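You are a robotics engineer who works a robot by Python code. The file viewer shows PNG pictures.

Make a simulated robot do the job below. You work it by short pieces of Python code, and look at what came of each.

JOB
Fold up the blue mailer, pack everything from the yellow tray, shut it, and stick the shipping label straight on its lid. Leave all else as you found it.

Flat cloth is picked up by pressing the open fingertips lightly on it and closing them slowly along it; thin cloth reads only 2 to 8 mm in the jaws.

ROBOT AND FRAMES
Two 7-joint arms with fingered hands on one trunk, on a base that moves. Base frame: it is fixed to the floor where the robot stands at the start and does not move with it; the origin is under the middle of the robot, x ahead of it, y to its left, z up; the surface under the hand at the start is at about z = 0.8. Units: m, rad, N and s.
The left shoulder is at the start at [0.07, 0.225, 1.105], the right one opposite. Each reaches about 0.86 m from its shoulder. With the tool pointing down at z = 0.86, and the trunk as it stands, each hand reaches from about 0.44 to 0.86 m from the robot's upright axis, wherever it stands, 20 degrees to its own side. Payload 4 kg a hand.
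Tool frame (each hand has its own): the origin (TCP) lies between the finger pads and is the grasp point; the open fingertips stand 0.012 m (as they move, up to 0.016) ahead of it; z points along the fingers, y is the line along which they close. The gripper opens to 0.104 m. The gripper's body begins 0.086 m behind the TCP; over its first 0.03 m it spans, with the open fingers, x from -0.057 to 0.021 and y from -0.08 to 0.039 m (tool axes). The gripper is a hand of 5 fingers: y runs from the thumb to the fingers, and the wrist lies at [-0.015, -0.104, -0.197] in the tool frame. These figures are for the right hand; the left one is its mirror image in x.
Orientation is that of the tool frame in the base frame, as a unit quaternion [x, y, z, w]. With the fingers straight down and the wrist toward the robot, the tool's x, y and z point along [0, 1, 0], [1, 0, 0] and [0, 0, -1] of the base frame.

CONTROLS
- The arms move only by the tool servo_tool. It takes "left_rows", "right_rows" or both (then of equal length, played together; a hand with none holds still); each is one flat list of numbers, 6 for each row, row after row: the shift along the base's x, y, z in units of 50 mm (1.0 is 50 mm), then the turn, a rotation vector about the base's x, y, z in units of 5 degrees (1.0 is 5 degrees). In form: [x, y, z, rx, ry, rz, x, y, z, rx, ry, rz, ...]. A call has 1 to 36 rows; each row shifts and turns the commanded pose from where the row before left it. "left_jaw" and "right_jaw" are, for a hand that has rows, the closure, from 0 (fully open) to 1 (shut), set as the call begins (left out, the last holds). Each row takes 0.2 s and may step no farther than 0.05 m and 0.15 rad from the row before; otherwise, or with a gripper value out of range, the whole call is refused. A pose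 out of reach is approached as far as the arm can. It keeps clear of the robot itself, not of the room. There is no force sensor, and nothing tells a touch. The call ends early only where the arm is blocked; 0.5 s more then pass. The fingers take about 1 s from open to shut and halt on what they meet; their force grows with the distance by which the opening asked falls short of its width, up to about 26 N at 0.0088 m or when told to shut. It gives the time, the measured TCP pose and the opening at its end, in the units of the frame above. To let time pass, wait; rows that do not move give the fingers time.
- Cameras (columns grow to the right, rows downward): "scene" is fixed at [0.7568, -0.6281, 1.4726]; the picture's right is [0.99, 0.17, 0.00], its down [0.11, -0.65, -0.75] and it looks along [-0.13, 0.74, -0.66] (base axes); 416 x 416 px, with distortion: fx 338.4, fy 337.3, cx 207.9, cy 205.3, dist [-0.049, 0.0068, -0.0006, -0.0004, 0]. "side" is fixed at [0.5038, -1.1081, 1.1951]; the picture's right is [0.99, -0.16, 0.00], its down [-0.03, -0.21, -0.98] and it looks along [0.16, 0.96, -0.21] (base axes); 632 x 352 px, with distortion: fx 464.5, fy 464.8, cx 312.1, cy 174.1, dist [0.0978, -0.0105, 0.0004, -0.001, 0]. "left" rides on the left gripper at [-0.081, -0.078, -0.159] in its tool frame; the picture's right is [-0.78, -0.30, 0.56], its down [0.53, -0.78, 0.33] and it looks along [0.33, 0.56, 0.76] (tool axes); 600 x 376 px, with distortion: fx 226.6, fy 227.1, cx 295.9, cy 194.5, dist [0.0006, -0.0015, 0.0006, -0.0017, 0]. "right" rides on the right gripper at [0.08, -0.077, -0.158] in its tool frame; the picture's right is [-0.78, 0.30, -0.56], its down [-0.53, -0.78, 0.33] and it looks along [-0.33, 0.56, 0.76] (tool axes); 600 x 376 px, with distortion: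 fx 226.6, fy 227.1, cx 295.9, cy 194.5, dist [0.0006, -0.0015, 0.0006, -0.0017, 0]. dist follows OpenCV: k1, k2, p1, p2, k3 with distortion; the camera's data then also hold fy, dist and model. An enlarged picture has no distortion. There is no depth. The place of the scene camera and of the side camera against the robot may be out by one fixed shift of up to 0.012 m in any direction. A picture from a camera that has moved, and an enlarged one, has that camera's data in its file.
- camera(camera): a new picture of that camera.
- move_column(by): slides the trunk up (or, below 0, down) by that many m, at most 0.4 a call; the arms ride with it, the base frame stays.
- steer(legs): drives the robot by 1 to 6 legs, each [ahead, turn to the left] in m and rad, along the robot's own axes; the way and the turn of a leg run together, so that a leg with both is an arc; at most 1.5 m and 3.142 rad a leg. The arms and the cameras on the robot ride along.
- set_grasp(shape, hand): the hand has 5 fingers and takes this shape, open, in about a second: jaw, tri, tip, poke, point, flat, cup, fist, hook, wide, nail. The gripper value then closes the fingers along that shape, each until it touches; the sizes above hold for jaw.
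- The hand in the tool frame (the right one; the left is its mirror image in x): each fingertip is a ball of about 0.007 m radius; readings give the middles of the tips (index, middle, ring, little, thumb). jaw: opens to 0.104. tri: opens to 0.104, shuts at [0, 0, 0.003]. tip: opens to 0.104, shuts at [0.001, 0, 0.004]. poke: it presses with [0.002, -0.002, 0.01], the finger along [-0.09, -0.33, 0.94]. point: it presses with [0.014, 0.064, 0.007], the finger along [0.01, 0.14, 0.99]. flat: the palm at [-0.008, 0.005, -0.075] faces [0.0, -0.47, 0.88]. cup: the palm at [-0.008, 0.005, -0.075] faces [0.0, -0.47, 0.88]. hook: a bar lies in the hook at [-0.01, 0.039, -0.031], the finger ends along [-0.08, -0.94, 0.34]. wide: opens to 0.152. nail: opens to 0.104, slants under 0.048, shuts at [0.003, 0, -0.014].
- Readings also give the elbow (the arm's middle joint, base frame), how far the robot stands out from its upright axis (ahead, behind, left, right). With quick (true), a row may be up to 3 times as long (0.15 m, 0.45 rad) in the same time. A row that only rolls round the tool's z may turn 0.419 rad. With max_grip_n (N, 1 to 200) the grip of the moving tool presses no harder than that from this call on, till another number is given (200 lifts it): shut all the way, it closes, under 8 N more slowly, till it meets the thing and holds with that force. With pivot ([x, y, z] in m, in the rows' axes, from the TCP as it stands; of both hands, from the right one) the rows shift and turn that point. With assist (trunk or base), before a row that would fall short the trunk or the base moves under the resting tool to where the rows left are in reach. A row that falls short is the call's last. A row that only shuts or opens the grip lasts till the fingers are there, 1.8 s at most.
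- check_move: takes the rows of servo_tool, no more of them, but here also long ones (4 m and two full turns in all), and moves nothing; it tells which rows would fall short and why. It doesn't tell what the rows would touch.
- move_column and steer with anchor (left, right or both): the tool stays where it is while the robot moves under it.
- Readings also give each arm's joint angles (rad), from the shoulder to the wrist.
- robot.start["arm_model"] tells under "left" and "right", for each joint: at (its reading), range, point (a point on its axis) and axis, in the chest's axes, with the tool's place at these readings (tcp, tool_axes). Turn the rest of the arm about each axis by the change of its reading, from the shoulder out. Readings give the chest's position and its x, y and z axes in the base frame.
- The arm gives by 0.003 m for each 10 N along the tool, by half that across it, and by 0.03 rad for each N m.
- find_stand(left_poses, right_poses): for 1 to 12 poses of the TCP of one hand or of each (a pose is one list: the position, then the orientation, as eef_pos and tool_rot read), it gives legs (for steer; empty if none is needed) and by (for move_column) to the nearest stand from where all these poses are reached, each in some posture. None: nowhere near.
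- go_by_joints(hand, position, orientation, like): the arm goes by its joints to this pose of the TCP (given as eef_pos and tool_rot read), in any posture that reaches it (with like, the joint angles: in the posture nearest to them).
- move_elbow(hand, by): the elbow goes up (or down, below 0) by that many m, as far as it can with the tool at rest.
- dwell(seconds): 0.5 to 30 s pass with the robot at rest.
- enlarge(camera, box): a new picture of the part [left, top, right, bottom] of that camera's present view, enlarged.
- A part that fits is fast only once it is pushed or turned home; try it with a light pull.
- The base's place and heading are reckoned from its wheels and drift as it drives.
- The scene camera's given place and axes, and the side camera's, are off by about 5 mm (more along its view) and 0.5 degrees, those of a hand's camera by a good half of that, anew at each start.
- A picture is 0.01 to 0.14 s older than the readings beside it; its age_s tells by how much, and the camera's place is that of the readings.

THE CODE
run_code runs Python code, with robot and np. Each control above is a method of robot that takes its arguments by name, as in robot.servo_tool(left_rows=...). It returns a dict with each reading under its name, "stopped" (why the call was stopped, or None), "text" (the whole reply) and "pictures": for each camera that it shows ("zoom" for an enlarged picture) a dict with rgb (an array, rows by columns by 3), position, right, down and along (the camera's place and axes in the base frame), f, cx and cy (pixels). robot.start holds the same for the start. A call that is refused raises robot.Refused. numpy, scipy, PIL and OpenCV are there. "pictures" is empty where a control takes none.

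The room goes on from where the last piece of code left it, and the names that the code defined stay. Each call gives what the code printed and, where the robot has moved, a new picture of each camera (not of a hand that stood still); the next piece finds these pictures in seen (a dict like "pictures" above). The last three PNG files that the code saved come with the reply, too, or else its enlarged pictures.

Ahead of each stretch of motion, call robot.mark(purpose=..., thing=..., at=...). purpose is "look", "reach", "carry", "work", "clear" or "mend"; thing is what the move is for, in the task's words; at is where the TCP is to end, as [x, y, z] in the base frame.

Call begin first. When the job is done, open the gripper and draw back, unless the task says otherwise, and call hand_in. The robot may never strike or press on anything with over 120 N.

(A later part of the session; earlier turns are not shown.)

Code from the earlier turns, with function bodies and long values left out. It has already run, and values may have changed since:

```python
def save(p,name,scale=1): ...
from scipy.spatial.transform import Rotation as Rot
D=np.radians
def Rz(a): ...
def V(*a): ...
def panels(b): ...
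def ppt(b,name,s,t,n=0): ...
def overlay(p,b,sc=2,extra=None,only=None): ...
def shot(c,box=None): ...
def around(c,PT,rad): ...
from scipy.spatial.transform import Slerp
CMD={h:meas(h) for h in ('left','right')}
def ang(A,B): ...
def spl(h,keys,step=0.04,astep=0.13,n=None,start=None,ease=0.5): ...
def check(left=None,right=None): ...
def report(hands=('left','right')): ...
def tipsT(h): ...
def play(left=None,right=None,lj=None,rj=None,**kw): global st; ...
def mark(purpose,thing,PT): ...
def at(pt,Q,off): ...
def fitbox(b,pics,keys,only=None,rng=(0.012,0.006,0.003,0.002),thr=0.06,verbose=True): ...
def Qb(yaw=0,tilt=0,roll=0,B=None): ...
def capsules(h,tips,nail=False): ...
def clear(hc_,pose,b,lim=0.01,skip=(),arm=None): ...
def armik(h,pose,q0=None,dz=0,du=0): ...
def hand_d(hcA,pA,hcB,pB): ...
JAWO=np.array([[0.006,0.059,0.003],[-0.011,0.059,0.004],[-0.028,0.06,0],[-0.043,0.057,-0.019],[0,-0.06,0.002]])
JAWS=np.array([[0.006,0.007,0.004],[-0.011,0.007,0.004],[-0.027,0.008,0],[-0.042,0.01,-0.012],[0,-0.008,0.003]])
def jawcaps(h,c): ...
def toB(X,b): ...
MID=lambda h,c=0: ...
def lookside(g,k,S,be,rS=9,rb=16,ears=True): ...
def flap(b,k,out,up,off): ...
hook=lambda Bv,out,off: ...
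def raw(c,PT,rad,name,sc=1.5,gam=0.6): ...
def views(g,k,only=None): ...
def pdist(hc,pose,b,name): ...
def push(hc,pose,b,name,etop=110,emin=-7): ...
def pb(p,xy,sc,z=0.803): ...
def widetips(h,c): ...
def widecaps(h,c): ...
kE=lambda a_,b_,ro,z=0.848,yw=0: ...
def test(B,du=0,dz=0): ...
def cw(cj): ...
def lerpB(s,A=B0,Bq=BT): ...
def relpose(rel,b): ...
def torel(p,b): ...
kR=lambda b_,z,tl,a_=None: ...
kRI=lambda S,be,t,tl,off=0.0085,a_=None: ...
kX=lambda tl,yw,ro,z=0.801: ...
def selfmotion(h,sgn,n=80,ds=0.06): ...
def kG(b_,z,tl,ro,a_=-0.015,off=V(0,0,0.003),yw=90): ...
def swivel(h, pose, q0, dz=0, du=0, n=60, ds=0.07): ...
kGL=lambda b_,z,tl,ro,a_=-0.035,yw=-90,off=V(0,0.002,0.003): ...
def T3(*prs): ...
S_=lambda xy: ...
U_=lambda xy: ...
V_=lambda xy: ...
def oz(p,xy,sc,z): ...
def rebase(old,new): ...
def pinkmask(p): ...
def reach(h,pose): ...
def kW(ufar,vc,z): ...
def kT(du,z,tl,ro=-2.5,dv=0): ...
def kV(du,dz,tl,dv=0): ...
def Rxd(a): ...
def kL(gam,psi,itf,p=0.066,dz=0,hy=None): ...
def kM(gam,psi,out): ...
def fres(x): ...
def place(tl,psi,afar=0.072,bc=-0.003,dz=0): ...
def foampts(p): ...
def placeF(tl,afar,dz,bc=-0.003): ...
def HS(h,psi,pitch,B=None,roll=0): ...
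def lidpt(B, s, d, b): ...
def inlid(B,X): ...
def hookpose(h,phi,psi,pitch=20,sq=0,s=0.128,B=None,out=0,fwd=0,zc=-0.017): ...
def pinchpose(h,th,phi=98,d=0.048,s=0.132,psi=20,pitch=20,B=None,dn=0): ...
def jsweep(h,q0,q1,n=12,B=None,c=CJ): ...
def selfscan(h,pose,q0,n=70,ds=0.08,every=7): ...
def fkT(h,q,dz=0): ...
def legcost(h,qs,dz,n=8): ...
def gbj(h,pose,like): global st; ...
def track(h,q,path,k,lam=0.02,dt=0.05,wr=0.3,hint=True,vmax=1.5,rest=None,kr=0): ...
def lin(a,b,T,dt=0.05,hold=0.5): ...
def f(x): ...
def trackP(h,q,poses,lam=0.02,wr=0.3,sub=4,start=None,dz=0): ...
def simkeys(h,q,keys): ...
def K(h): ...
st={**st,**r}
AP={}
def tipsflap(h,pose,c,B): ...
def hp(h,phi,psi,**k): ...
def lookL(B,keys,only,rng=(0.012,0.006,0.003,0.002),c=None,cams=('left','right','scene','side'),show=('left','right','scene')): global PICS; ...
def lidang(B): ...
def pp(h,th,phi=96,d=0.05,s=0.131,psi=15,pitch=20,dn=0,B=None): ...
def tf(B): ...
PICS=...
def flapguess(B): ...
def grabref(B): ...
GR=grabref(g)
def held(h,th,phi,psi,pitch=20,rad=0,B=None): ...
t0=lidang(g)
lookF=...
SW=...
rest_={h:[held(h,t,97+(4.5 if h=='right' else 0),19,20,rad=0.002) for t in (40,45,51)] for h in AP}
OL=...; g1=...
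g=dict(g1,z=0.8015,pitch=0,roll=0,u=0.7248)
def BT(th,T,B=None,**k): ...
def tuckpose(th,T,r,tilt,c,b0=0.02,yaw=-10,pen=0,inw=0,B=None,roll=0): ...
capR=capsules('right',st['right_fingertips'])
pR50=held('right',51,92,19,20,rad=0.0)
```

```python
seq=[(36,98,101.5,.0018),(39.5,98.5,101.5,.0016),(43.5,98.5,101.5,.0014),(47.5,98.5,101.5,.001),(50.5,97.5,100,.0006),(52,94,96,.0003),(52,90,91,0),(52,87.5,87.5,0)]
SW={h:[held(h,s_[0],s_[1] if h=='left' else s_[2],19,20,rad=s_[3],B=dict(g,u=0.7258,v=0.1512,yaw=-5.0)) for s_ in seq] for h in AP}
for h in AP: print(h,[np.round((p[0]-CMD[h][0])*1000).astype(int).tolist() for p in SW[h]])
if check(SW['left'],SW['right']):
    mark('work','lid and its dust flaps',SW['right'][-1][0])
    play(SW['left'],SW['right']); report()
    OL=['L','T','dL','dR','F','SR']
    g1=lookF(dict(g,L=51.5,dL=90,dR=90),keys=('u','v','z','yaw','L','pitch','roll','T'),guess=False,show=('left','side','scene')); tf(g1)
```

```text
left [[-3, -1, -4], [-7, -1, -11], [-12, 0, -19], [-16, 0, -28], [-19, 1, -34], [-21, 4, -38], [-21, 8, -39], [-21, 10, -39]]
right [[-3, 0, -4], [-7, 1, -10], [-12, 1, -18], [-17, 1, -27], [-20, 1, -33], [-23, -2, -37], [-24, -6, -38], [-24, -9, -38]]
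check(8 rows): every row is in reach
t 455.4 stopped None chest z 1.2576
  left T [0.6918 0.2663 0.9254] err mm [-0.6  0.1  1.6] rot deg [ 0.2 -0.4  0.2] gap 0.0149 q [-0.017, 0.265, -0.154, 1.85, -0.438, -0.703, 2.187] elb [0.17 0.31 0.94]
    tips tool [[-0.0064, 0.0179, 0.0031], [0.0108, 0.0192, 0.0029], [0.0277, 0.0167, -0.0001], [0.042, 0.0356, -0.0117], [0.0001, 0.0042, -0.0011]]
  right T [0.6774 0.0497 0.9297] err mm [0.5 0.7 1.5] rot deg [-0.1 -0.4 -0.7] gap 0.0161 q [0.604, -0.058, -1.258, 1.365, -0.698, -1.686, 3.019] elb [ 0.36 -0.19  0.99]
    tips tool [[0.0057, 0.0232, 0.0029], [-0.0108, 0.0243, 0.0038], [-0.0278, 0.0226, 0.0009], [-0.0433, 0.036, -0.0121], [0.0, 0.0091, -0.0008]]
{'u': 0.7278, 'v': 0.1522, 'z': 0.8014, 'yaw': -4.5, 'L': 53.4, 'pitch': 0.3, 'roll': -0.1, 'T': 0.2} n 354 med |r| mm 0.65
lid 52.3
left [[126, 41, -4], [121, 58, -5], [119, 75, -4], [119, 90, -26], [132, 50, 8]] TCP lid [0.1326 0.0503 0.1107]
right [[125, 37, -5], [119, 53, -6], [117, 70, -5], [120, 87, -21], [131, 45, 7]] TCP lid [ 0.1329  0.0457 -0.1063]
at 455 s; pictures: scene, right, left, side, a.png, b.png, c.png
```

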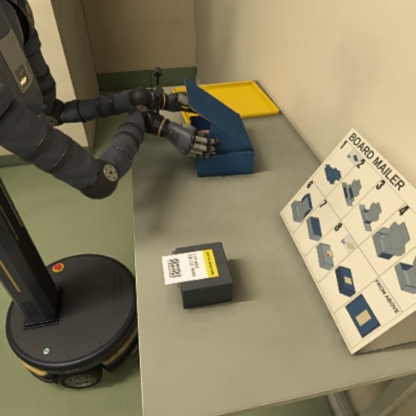

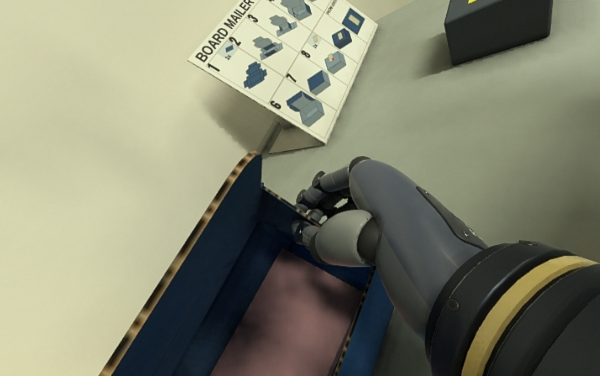

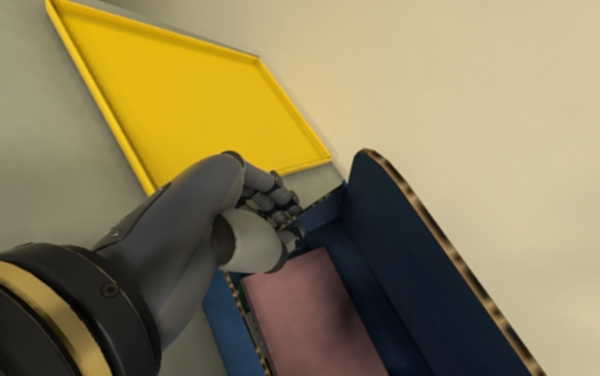

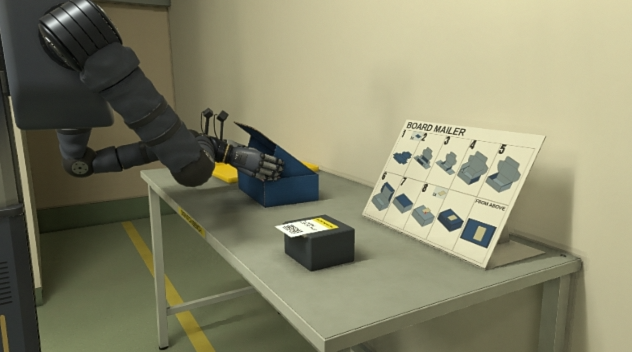

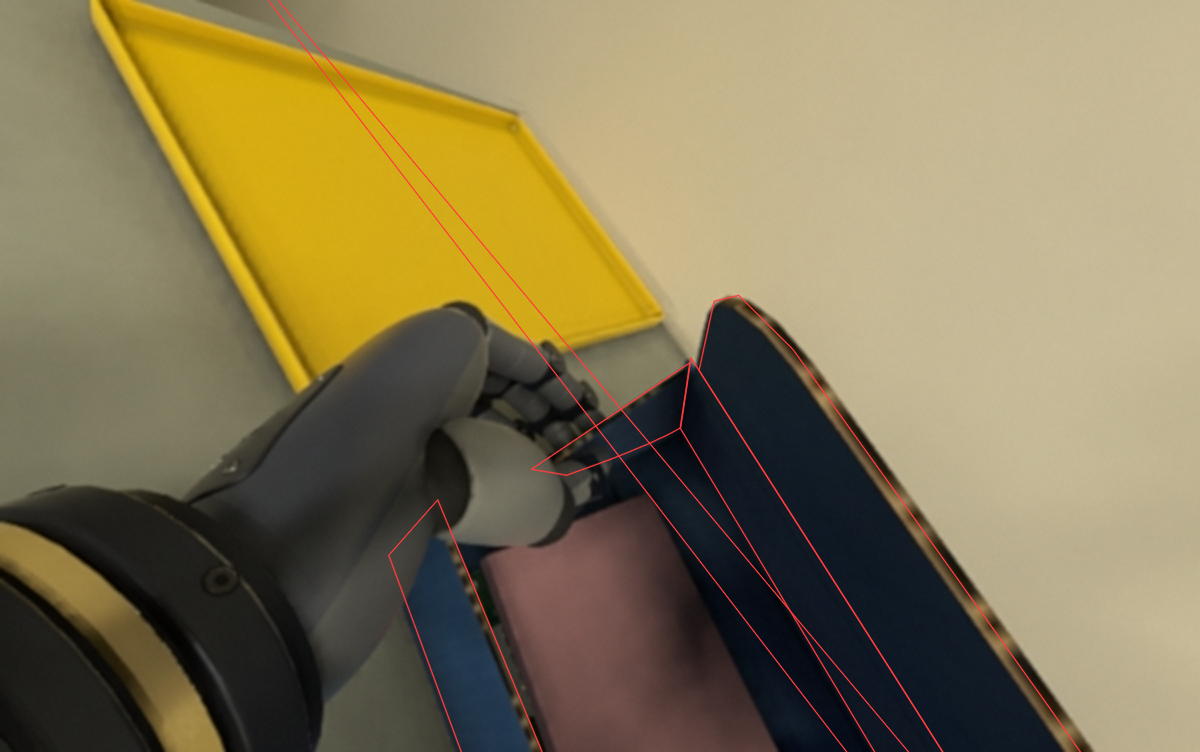

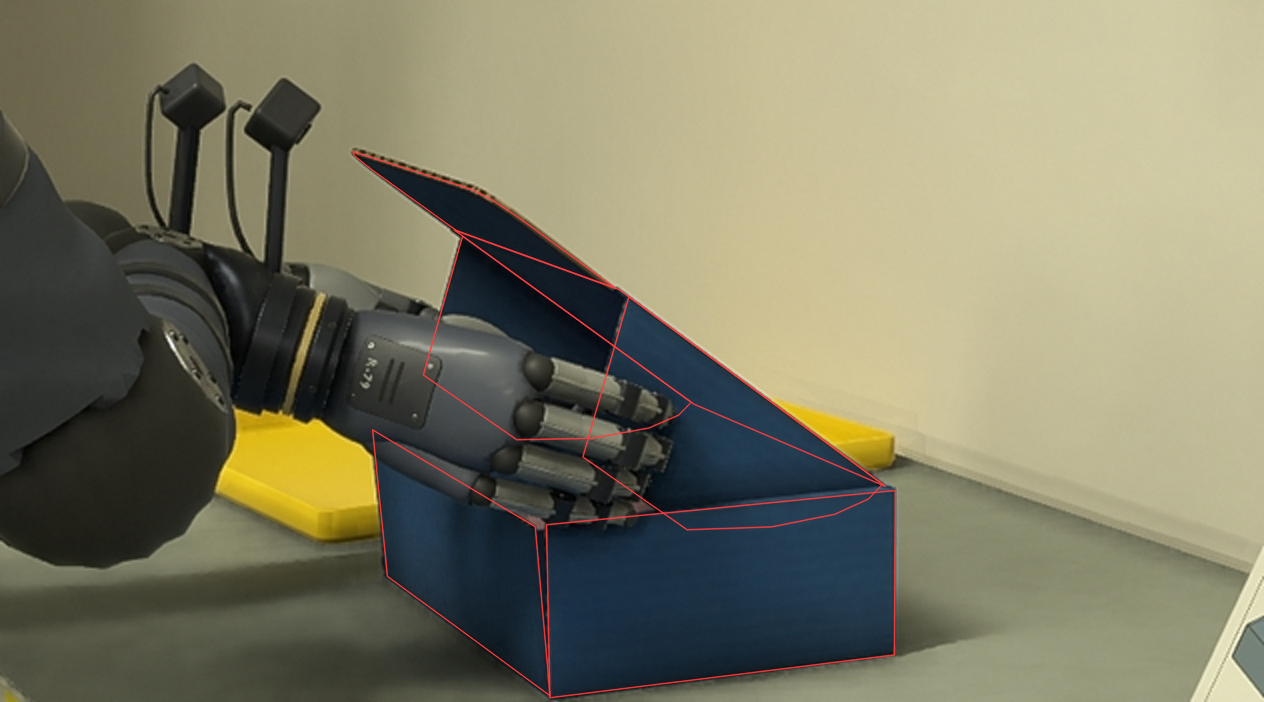

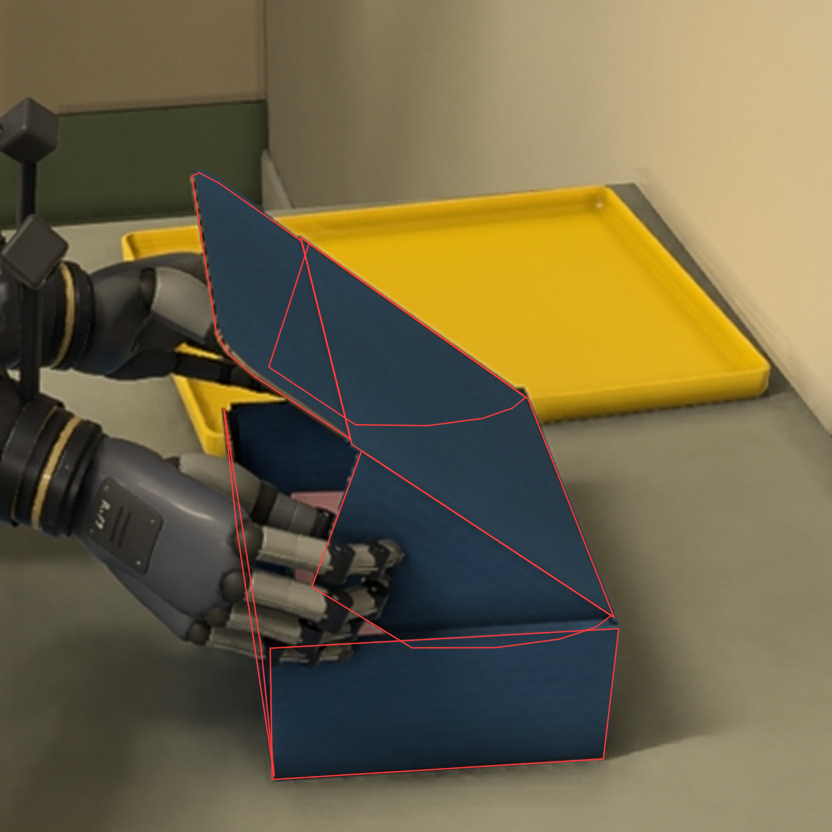

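```python
g=dict(g1,z=0.8015,pitch=0,roll=0,u=0.7265,v=0.1512,L=53.2,T=0); TH=lidang(g)
CT=0.35; capL=jawcaps('left',CT); capR=capsules('right',st['right_fingertips'])
def rr(th,T,tilt): return 0.068-0.0085*D(th+T-TH-tilt)*0.85
def tp(th,T,tilt,pen=0,inw=0,B=None,b0=0.005): return tuckpose(th,T,rr(th,T,tilt),tilt,CT,b0=b0,yaw=-10,pen=pen,inw=inw,B=B)[0]
pT0=tp(TH,0,0,pen=-0.003); pT1=(pT0[0]+V(-0.002,0.008,0.016),pT0[1])
P0,Q0=CMD['left']; ea_=Rz(D(g['yaw']))@V(1,0,0); eb_=Rz(D(g['yaw']))@V(0,1,0); ez=V(0,0,1)
S=Slerp([0,1],Rot.from_matrix(np.array([Q0,pT0[1]]))); print(np.degrees(ang(Q0,pT0[1])),np.round(toB(P0,g),3),np.round(toB(pT0[0],g),3))
def mk(da,db,dz,f): return (P0+da*ea_+db*eb_+dz*ez,S(f).as_matrix())
keys=[mk(-0.012,0.002,0.005,0.0),mk(-0.042,0.016,0.02,0.04),mk(-0.065,0.045,0.065,0.22),mk(-0.06,0.04,0.125,0.48),mk(-0.04,-0.02,0.152,0.75),pT1,pT0]
PL=[CMD['left']]*2+spl('left',keys,step=0.03,astep=0.14,ease=0.4); print(len(PL))
o=trackP('left',st['left_joint angles'],PL)
for p,oo in zip(PL,o): print(np.round(toB(p[0],g),3),clear(capL,p,g,0.016,arm=(oo[1],oo[2])),hand_d(capL,p,capR,CMD['right']),np.round(oo[0],1))
check(PL)
```

```text
107.04619600152047 [-0.043  0.112  0.924] [-0.054 -0.002  1.045]
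19
[-0.043  0.112  0.924] ['SL/ring_f2 11', 'SL/lit2 14', 'bL/ring_f2 11', 'bL/lit2 14'] wrist/wrist 63 [-0.   0.3 -0.2  1.9 -0.4 -0.7  2.2]
[-0.043  0.112  0.924] ['SL/ring_f2 11', 'SL/lit2 14', 'bL/ring_f2 11', 'bL/lit2 14'] wrist/wrist 63 [-0.   0.3 -0.2  1.9 -0.4 -0.7  2.2]
[-0.063  0.117  0.932] [] wrist/wrist 72 [-0.1  0.3 -0.1  1.9 -0.4 -0.7  2.2]
[-0.083  0.126  0.942] [] wrist/wrist 91 [-0.1  0.4 -0.1  2.  -0.3 -0.7  2.1]
[-0.095  0.139  0.956] [] wrist/wrist 119 [-0.1  0.5 -0.1  2.1 -0.2 -0.8  2.1]
[-0.105  0.152  0.973] [] wrist/wrist 150 [-0.2  0.7 -0.1  2.1 -0.1 -0.8  2. ]
[-0.108  0.157  0.991] [] th1/wrist 173 [-0.1  0.9 -0.1  2.2  0.1 -0.8  2. ]
[-0.107  0.156  1.009] [] th1/wrist 176 [-0.1  1.  -0.1  2.2  0.2 -0.8  1.9]
[-0.106  0.155  1.027] [] th2/wrist 180 [ 0.   1.1 -0.2  2.2  0.3 -0.8  1.8]
[-0.104  0.153  1.043] [] th2/wrist 183 [ 0.1  1.2 -0.3  2.2  0.5 -0.8  1.7]
[-0.101  0.149  1.054] [] th1/cam 185 [ 0.3  1.3 -0.4  2.2  0.7 -0.8  1.5]
[-0.097  0.136  1.064] [] th1/cam 176 [ 0.4  1.2 -0.5  2.1  0.8 -0.9  1.3]
[-0.091  0.117  1.072] [] th1/cam 162 [ 0.6  1.1 -0.5  2.1  0.8 -1.1  1.1]
[-0.085  0.097  1.076] [] th1/cam 148 [ 0.7  1.  -0.6  2.1  0.9 -1.2  1. ]
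[-0.078  0.076  1.075] [] th1/cam 134 [ 0.8  1.  -0.7  2.   0.9 -1.3  0.9]
[-0.07   0.05   1.073] [] th1/cam 117 [ 0.9  0.9 -0.7  2.   0.9 -1.4  0.8]
[-0.063  0.026  1.068] [] th1/cam 103 [ 1.   0.8 -0.8  1.9  0.9 -1.4  0.7]
[-0.057  0.008  1.062] ['T/th2 14'] th1/cam 94 [ 1.   0.7 -0.9  1.9  0.9 -1.5  0.7]
[-0.054 -0.002  1.045] ['T/th2 2'] th0/cam 89 [ 1.   0.7 -0.9  1.9  0.8 -1.5  0.7]
check(19 rows): every row is in reach
at 455 s; pictures: scene, side
```

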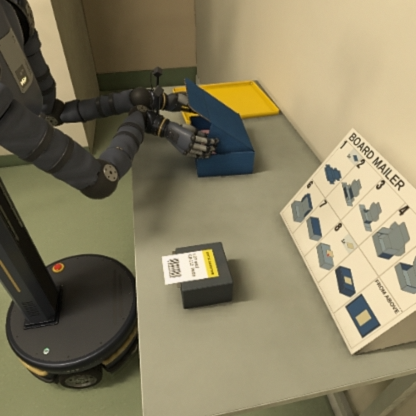

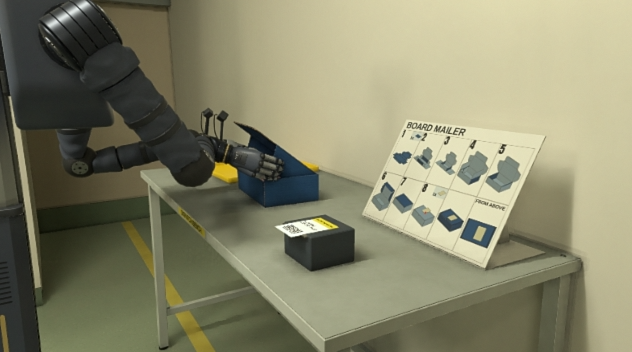

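```python
keys=[mk(-0.012,0.002,0.005,0.0),mk(-0.040,0.018,0.02,0.04),mk(-0.055,0.046,0.062,0.2),mk(-0.048,0.042,0.122,0.46),mk(-0.033,-0.02,0.15,0.74),pT1,pT0]
PL=[CMD['left']]*2+spl('left',keys,step=0.03,astep=0.14,ease=0.5)
print([c for c in (clear(capL,p,g,0.012) for p in PL[2:]) if c])
if check(PL):
    mark('reach','tuck flap of the lid',pT0[0])
    play(PL,lj=cw(CT)); report()
    g1=lookF(g,keys=('u','v','z','yaw','L','pitch','roll','T'),guess=False,show=('left','side','scene'))
    def thumb_on_T(B):
        (o,e1,e2,n),_=panels(B)['T']; Y=tipsT('left')[4]-o; print('thumb on tuck: r %.4f, above face %.4f, b %.4f'%(Y@e2,-(Y@n)-0.0015,inlid(B,tipsT('left')[4])[2]),' fingers (s,d):',np.round(inlid(B,tipsT('left')[:3])[:,:2],3).tolist())
    thumb_on_T(g1)
```

```text
[['T/th2 2']]
check(19 rows): every row is in reach
t 460.7 stopped None chest z 1.2578
  left T [0.6723 0.1521 1.0458] err mm [-0.2 -1.1  1.1] rot deg [ 0.1 -0.2  0.3] gap 0.0688 q [1.035, 0.677, -0.915, 1.868, 0.822, -1.452, 0.668] elb [0.39 0.42 1.13]
    tips tool [[-0.0058, 0.0409, 0.0044], [0.0112, 0.0409, 0.0038], [0.0278, 0.0418, -0.0003], [0.0429, 0.0432, -0.0128], [0.0002, -0.0419, 0.0036]]
  right T [0.677  0.0492 0.9291] err mm [0.1 0.2 0.9] rot deg [-0.3 -0.3 -0.8] gap 0.0159 q [0.602, -0.058, -1.258, 1.363, -0.696, -1.688, 3.018] elb [ 0.36 -0.18  0.99]
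    tips tool [[0.0057, 0.0232, 0.0029], [-0.0126, 0.0246, 0.0023], [-0.0278, 0.0226, 0.0009], [-0.0433, 0.036, -0.0121], [0.0008, 0.0088, -0.0019]]
{'u': 0.7283, 'v': 0.1526, 'z': 0.8013, 'yaw': -4.4, 'L': 53.8, 'pitch': 0.1, 'roll': -0.2, 'T': -0.4} n 427 med |r| mm 0.55
lid 52.9
thumb on tuck: r 0.0695, above face 0.0104, b 0.0021  fingers (s,d): [[0.18, -0.061], [0.178, -0.063], [0.178, -0.068]]
at 461 s; pictures: scene, left, side, a.png, b.png, c.png
```

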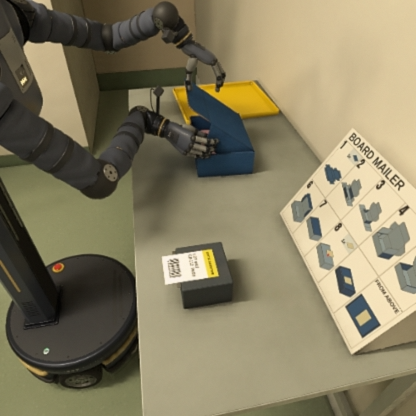

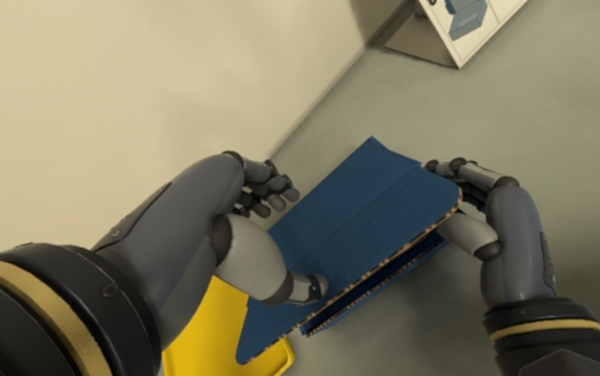

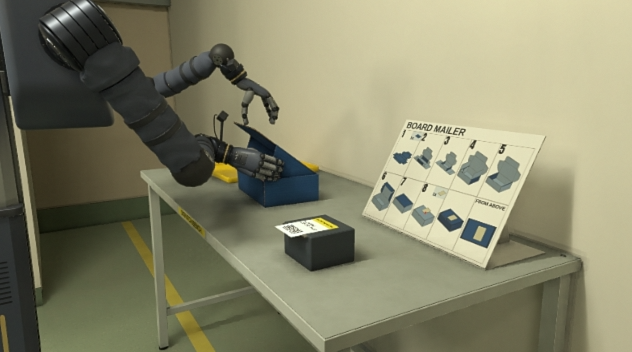

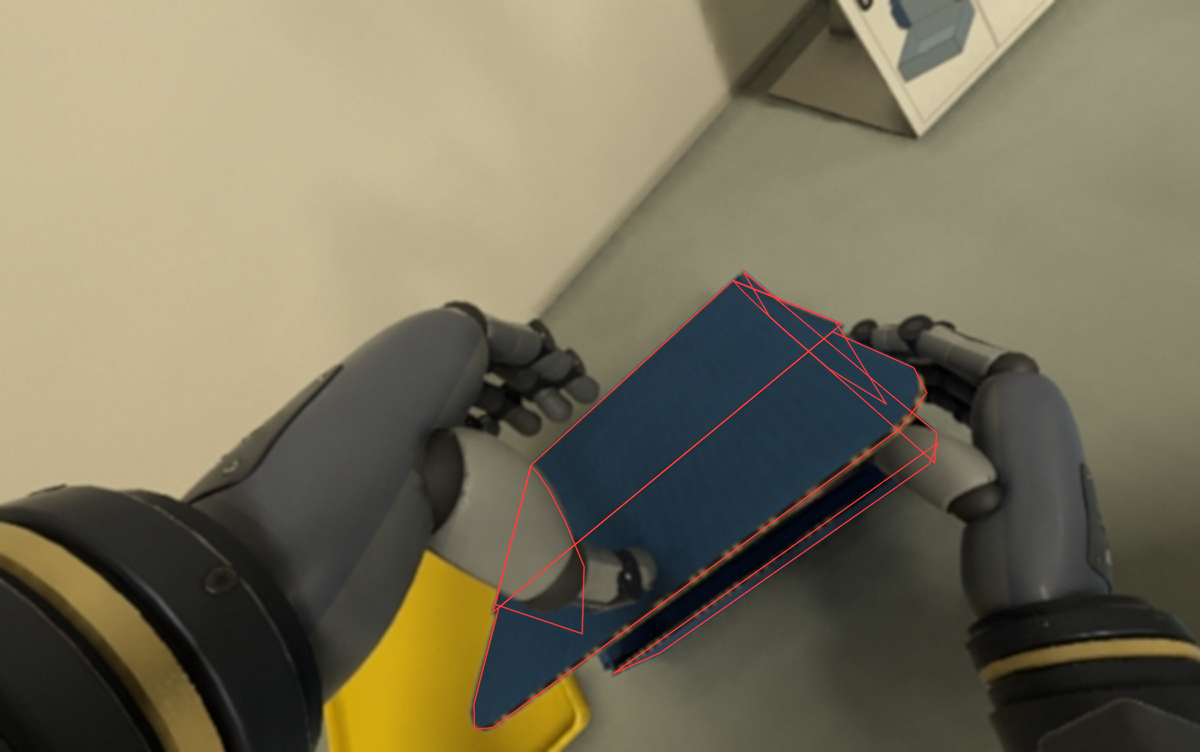

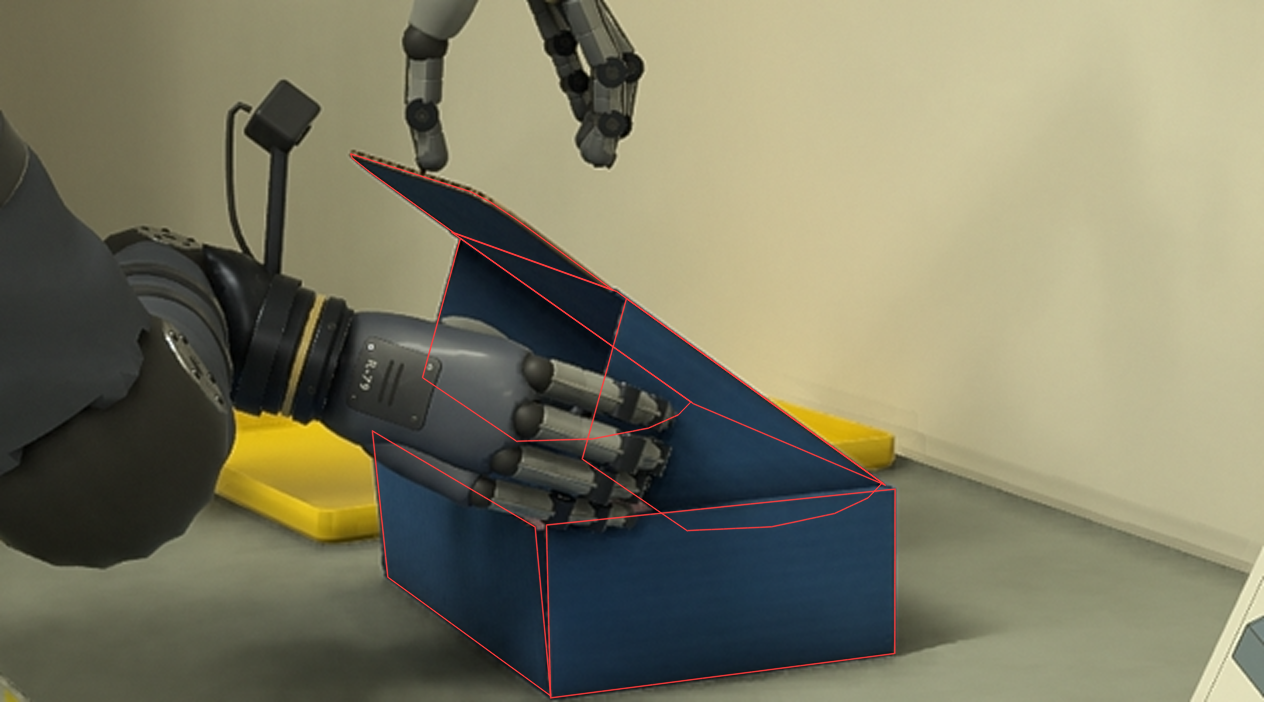

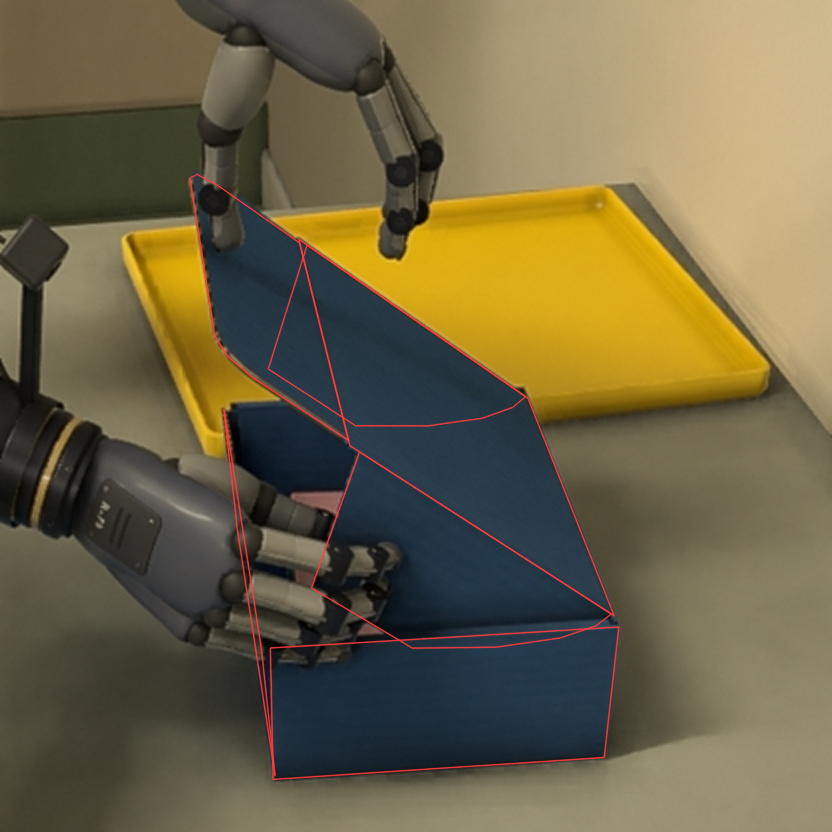

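```python
g=dict(g1,z=0.8015,pitch=0,roll=0,u=0.7272,v=0.1518,L=53.6,T=0); TH=lidang(g)
for T in (40,44,48,52): print(T,pdist(capR,CMD['right'],BT(54,T),'T')[:2])
seq=[(52.8,0,0,0,0),(53.1,5,0.5,.0005,0),(53.4,11,1.5,.001,.0005),(53.7,18,3,.0015,.001),(54,26,5,.002,.0015),(54.2,34,7.5,.002,.002),(54.2,41,10,.002,.002),(54.2,45,11.5,.002,.002)]
PL=[tp(a,b,c,pen=d_,inw=e_) for a,b,c,d_,e_ in seq]
print([np.round((p[0]-CMD['left'][0])*1000).astype(int).tolist() for p in PL],hand_d(capL,PL[-1],capR,CMD['right']))
if check(PL):
    mark('work','tuck flap of the lid',PL[-1][0])
    play(PL); report()
    g1=lookF(dict(g,L=55,T=45),keys=('u','v','z','yaw','L','pitch','roll','T'),guess=False,show=('left','side','scene')); thumb_on_T(g1)
```

```text
40 (np.float64(0.004842567878563492), np.str_('th0'))
44 (np.float64(-0.00023783451536167838), np.str_('th0'))
48 (np.float64(-0.005021326358390898), np.str_('th0'))
52 (np.float64(-0.008647073754121682), np.str_('th0'))
[[-2, 1, -4], [-7, 1, -10], [-11, 1, -17], [-14, 2, -25], [-17, 2, -33], [-19, 2, -41], [-19, 2, -47], [-19, 2, -50]] cam/cam 28
check(8 rows): every row is in reach
t 462.8 stopped None chest z 1.2578
  left T [0.6535 0.1561 1.0003] err mm [-0.2  0.6  5.7] rot deg [0.2 0.3 0.2] gap 0.0676 q [0.812, 0.791, -0.925, 2.044, 0.553, -1.218, 0.785] elb [0.34 0.45 1.1 ]
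    tips tool [[-0.0058, 0.0409, 0.0044], [0.0112, 0.0409, 0.0038], [0.0278, 0.0418, -0.0003], [0.0429, 0.0432, -0.0128], [0.0002, -0.0427, 0.0026]]
  right T [0.6779 0.0502 0.9273] err mm [ 1.   1.2 -0.9] rot deg [-0.3 -0.6 -0.8] gap 0.0155 q [0.602, -0.058, -1.26, 1.356, -0.7, -1.681, 3.026] elb [ 0.36 -0.18  0.99]
    tips tool [[0.0057, 0.0232, 0.0029], [-0.0123, 0.0251, 0.0038], [-0.0269, 0.0234, 0.0006], [-0.043, 0.0368, -0.0123], [-0.0009, 0.0094, -0.0021]]
{'u': 0.7298, 'v': 0.1513, 'z': 0.8031, 'yaw': -3.7, 'L': 56.7, 'pitch': -0.2, 'roll': -0.9, 'T': 39.1} n 468 med |r| mm 0.55
lid 56.1
thumb on tuck: r 0.0612, above face 0.0093, b 0.0063  fingers (s,d): [[0.171, -0.026], [0.169, -0.028], [0.169, -0.034]]
at 463 s; pictures: scene, left, side, a.png, b.png, c.png
```

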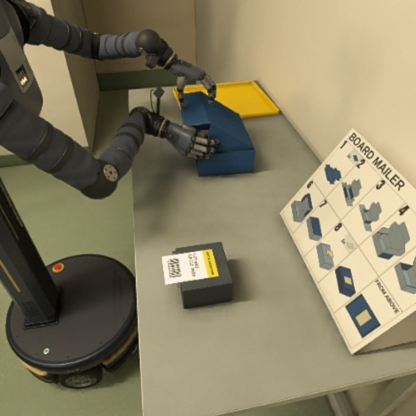

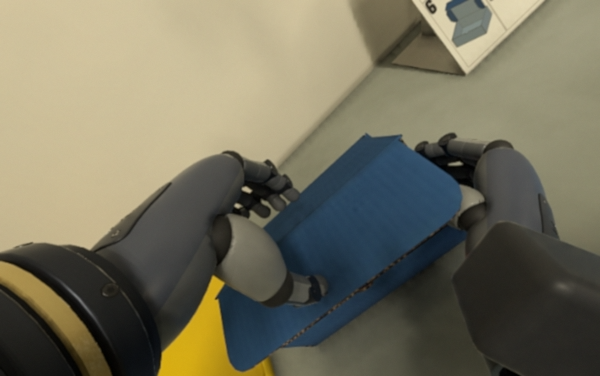

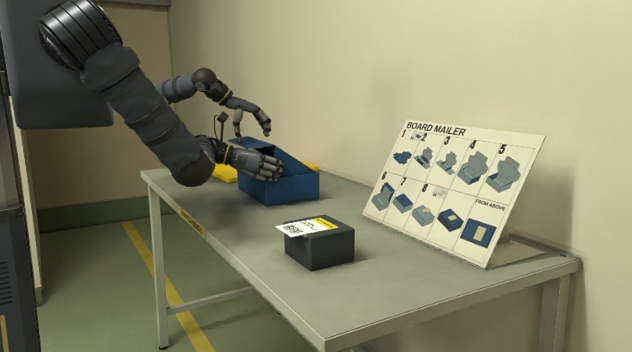

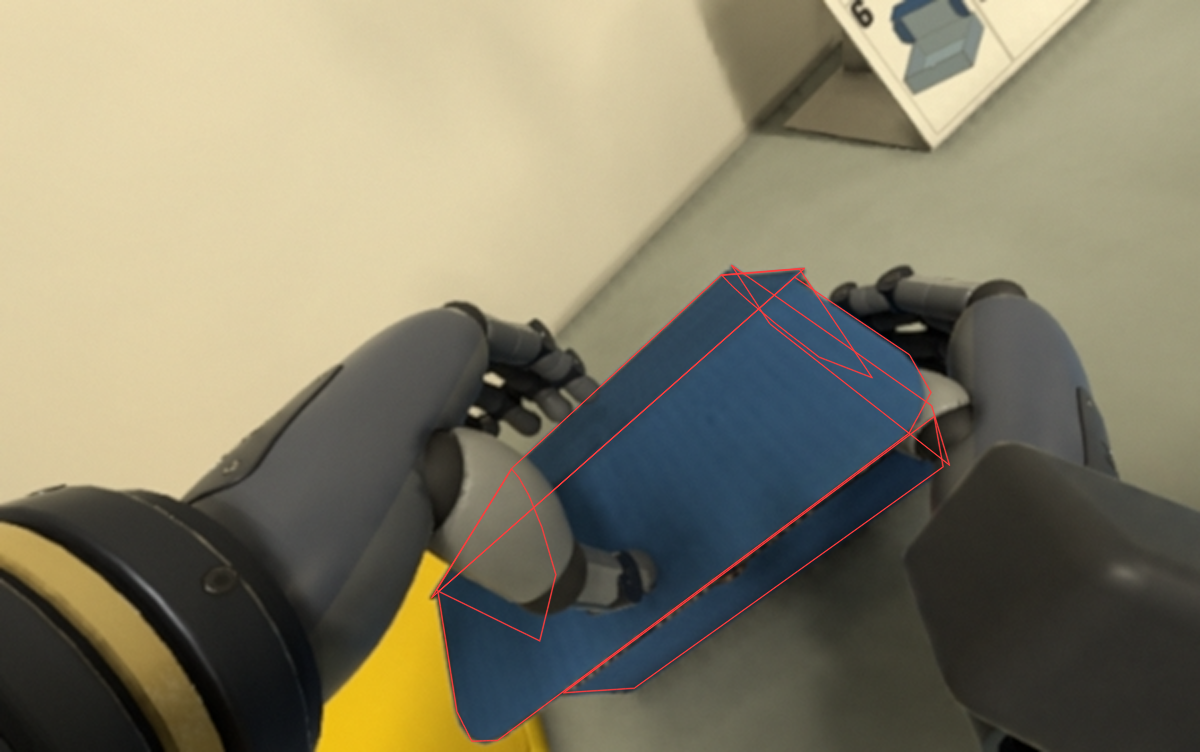

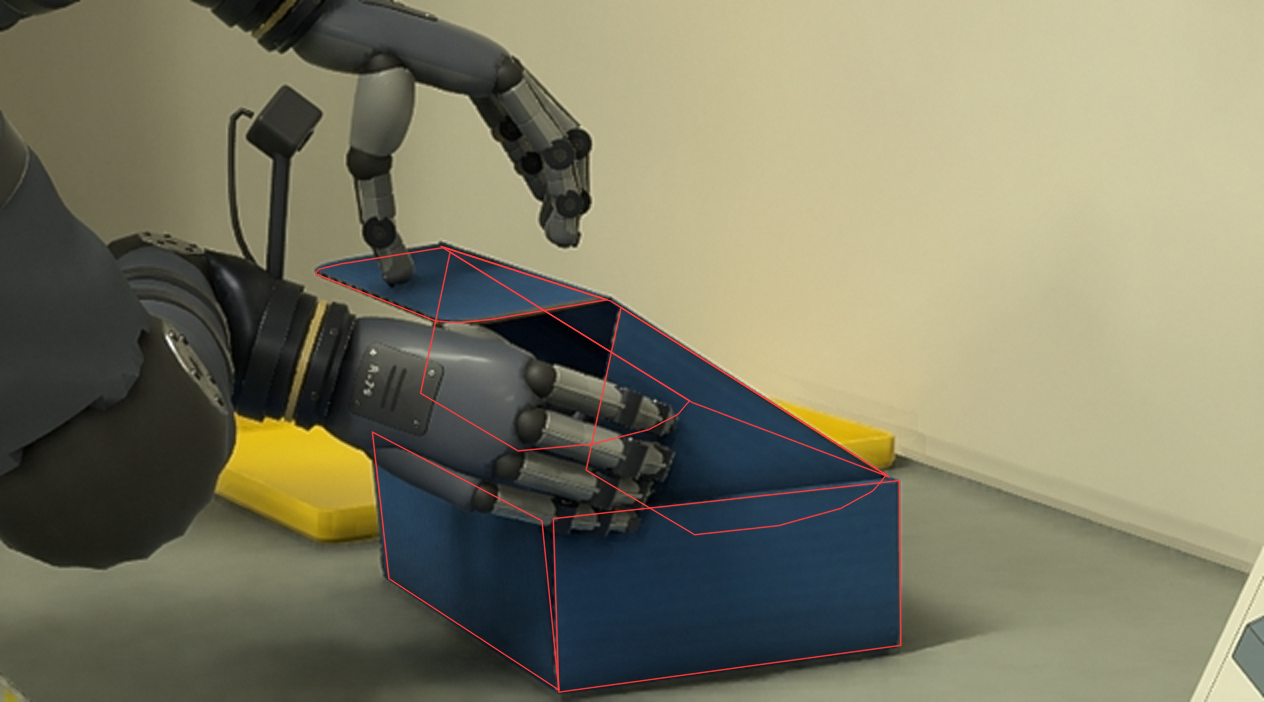

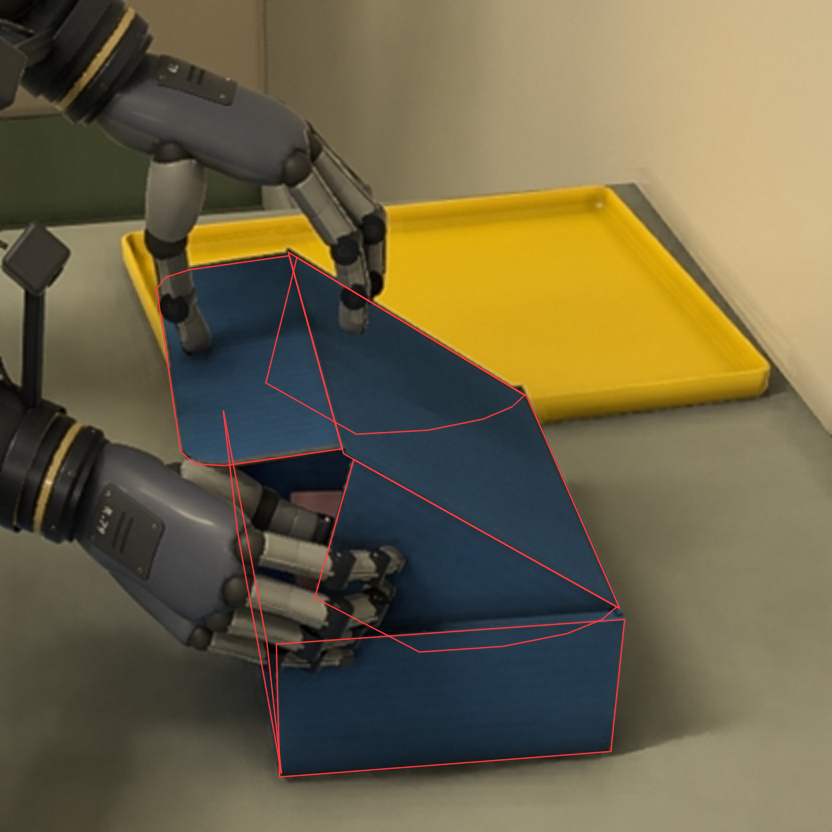

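```python
g=dict(g1,z=0.8015,pitch=0,roll=0,u=0.7287,v=0.1505,yaw=-3.8,L=56.8,T=39)
capR=capsules('right',st['right_fingertips']); offR=np.array(st['right_fingertips'])[[0,4]].mean(0); XR=CMD['right'][0]+CMD['right'][1]@offR
gold=dict(g,yaw=-4.6)
for psi,pitch in ((19,20),(19,8),(27,8),(30,4),(35,10)):
    p=at(XR,HS('right',psi,pitch,gold),offR); q,e,arm=armik('right',p)
    Tm=next((T for T in range(30,120,2) if pdist(capR,p,BT(56,T),'T')[0]<0.002),None)
    print(psi,pitch,'Tmax',Tm,clear(capR,p,BT(56,39),0.006,skip=('T',),arm=arm),np.round(q,2),round(e,4),reach('right',p))
```

```text
19 20 Tmax 38 ['eFR/lit2 5', 'dR/idx2 -5', 'dR/ring_f2 -5', 'SR/lit2 2', 'bR/lit2 2'] [ 0.26 -0.24 -0.8   1.39 -1.16 -1.34  2.76] 0.0 every row is in reach
19 8 Tmax 54 ['eFR/lit2 4', 'dR/idx2 -5', 'dR/ring_f2 -4', 'SR/lit2 1', 'bR/lit2 2', 'bR/ring_f2 6', 'IR/ring_f2 6'] [ 0.25 -0.22 -0.85  1.27 -1.37 -1.28  3.  ] 0.0008 right hand would fall short: row 1 (row 1: the arm would meet the robot's body; short by 0.0 m and 0.087 rad; the last pose is in reach with the trunk moved by -0.05 m; with assist the robot looks for a place from which the rows are in reach)
27 8 Tmax 56 ['eFR/lit2 5', 'dR/idx2 -6', 'dR/ring_f2 -5', 'SR/lit2 2', 'SR/ring_f2 6', 'bR/lit2 2', 'bR/ring_f2 6', 'IR/ring_f2 6'] [ 0.19 -0.15 -0.81  1.4  -1.34 -1.11  2.97] 0.0 every row is in reach
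30 4 Tmax 64 ['eFR/lit2 5', 'dR/idx2 -6', 'dR/mid2 -5', 'SR/lit2 2', 'SR/ring_f2 6', 'bR/lit2 2', 'bR/ring_f2 6', 'IR/ring_f2 6'] [ 0.17 -0.13 -0.79  1.39 -1.44 -1.02  3.  ] 0.0022 right hand would fall short: row 1 (row 1: the arm would meet the robot's body; short by 0.001 m and 0.07 rad; another posture of the arm reaches the last pose; with assist the robot looks for a place from which the rows are in reach)
35 10 Tmax 64 ['eFR/lit2 5', 'dR/idx2 -7', 'dR/mid2 -6', 'SR/lit2 2', 'SR/ring_f2 6', 'bR/lit2 2', 'bR/ring_f2 5', 'IR/ring_f2 5'] [ 0.11 -0.13 -0.7   1.52 -1.28 -0.88  2.84] 0.0 every row is in reach
at 463 s; pictures: scene, side
```

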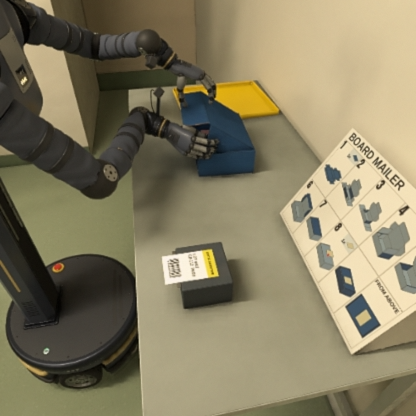

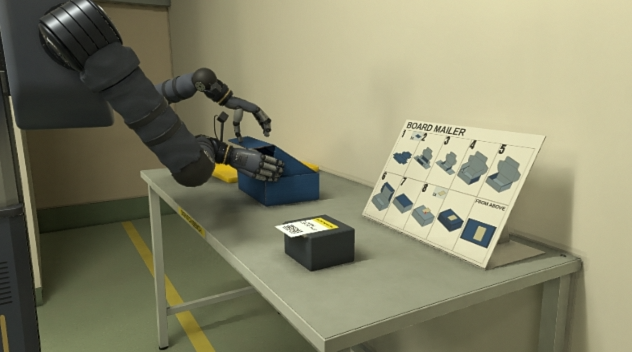

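```python
R0=[0.0615,83.5]
def rr(th,T,tilt): return R0[0]-0.0072*D(th+T-tilt-R0[1])
print(np.round((tp(56.1,39,11.5)[0]-CMD['left'][0])*1000,1))
PR=[at(XR+V(0,0,-0.001*a),HS('right',19+12*a,20-11*a,gold),offR) for a in (0.15,0.38,0.62,0.85,1,1)]
PL=[CMD['left'],CMD['left']]+[tp(a,b,c,pen=0.0005,inw=0.001) for a,b,c in ((56,47,13),(56,51,14.5),(56,54.5,16),(56,57,17))]
print([np.round((p[0]-CMD['left'][0])*1000).astype(int).tolist() for p in PL],[hand_d(capL,a,capR,b) for a,b in zip(PL,PR)],clear(capL,PL[-1],BT(56,57),0.015))
if check(PL,PR):
    mark('work','tuck flap of the lid',PL[-1][0])
    play(PL,PR); report()
    g1=lookF(dict(g,L=57,T=56),keys=('u','v','z','yaw','L','pitch','roll','T'),guess=False,show=('left','side','scene')); thumb_on_T(g1)
```

```text
[-2.  -1.9  1.7]
[[0, 0, 0], [0, 0, 0], [0, -2, -6], [0, -2, -9], [1, -2, -11], [2, -2, -13]] ['cam/cam 33', 'cam/cam 42', 'cam/cam 44', 'cam/cam 50', 'cam/cam 53', 'cam/cam 50'] ['L/idx2 9', 'L/mid2 10', 'T/th2 -1', 'T/idx2 13']
check(6 rows): every row is in reach
t 464.4 stopped None chest z 1.2592
  left T [0.6541 0.1528 0.9835] err mm [-1.2 -0.7  1.8] rot deg [ 0.   0.5 -0.3] gap 0.0682 q [0.721, 0.806, -0.929, 2.066, 0.394, -1.112, 0.85] elb [0.33 0.45 1.09]
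    tips tool [[-0.0058, 0.0409, 0.0044], [0.0112, 0.0409, 0.0038], [0.0278, 0.0418, -0.0003], [0.0429, 0.0432, -0.0128], [0.0002, -0.0427, 0.0026]]
  right T [0.6741 0.0467 0.9259] err mm [ 0.3 -1.  -0.6] rot deg [-0.3  0.1 -1.2] gap 0.0159 q [0.319, -0.016, -1.004, 1.435, -1.124, -1.23, 3.005] elb [ 0.28 -0.2   0.95]
    tips tool [[0.0044, 0.024, 0.0037], [-0.0127, 0.0251, 0.0032], [-0.0265, 0.0225, -0.0002], [-0.043, 0.0368, -0.0123], [0.0028, 0.0078, -0.0006]]
{'u': 0.7311, 'v': 0.1535, 'z': 0.8042, 'yaw': -2.1, 'L': 56.7, 'pitch': -1.5, 'roll': -0.4, 'T': 56.9} n 473 med |r| mm 0.62
lid 57.4
thumb on tuck: r 0.0581, above face 0.0079, b 0.0045  fingers (s,d): [[0.161, -0.017], [0.158, -0.019], [0.158, -0.024]]
at 464 s; pictures: scene, right, left, side, a.png, b.png, c.png
```

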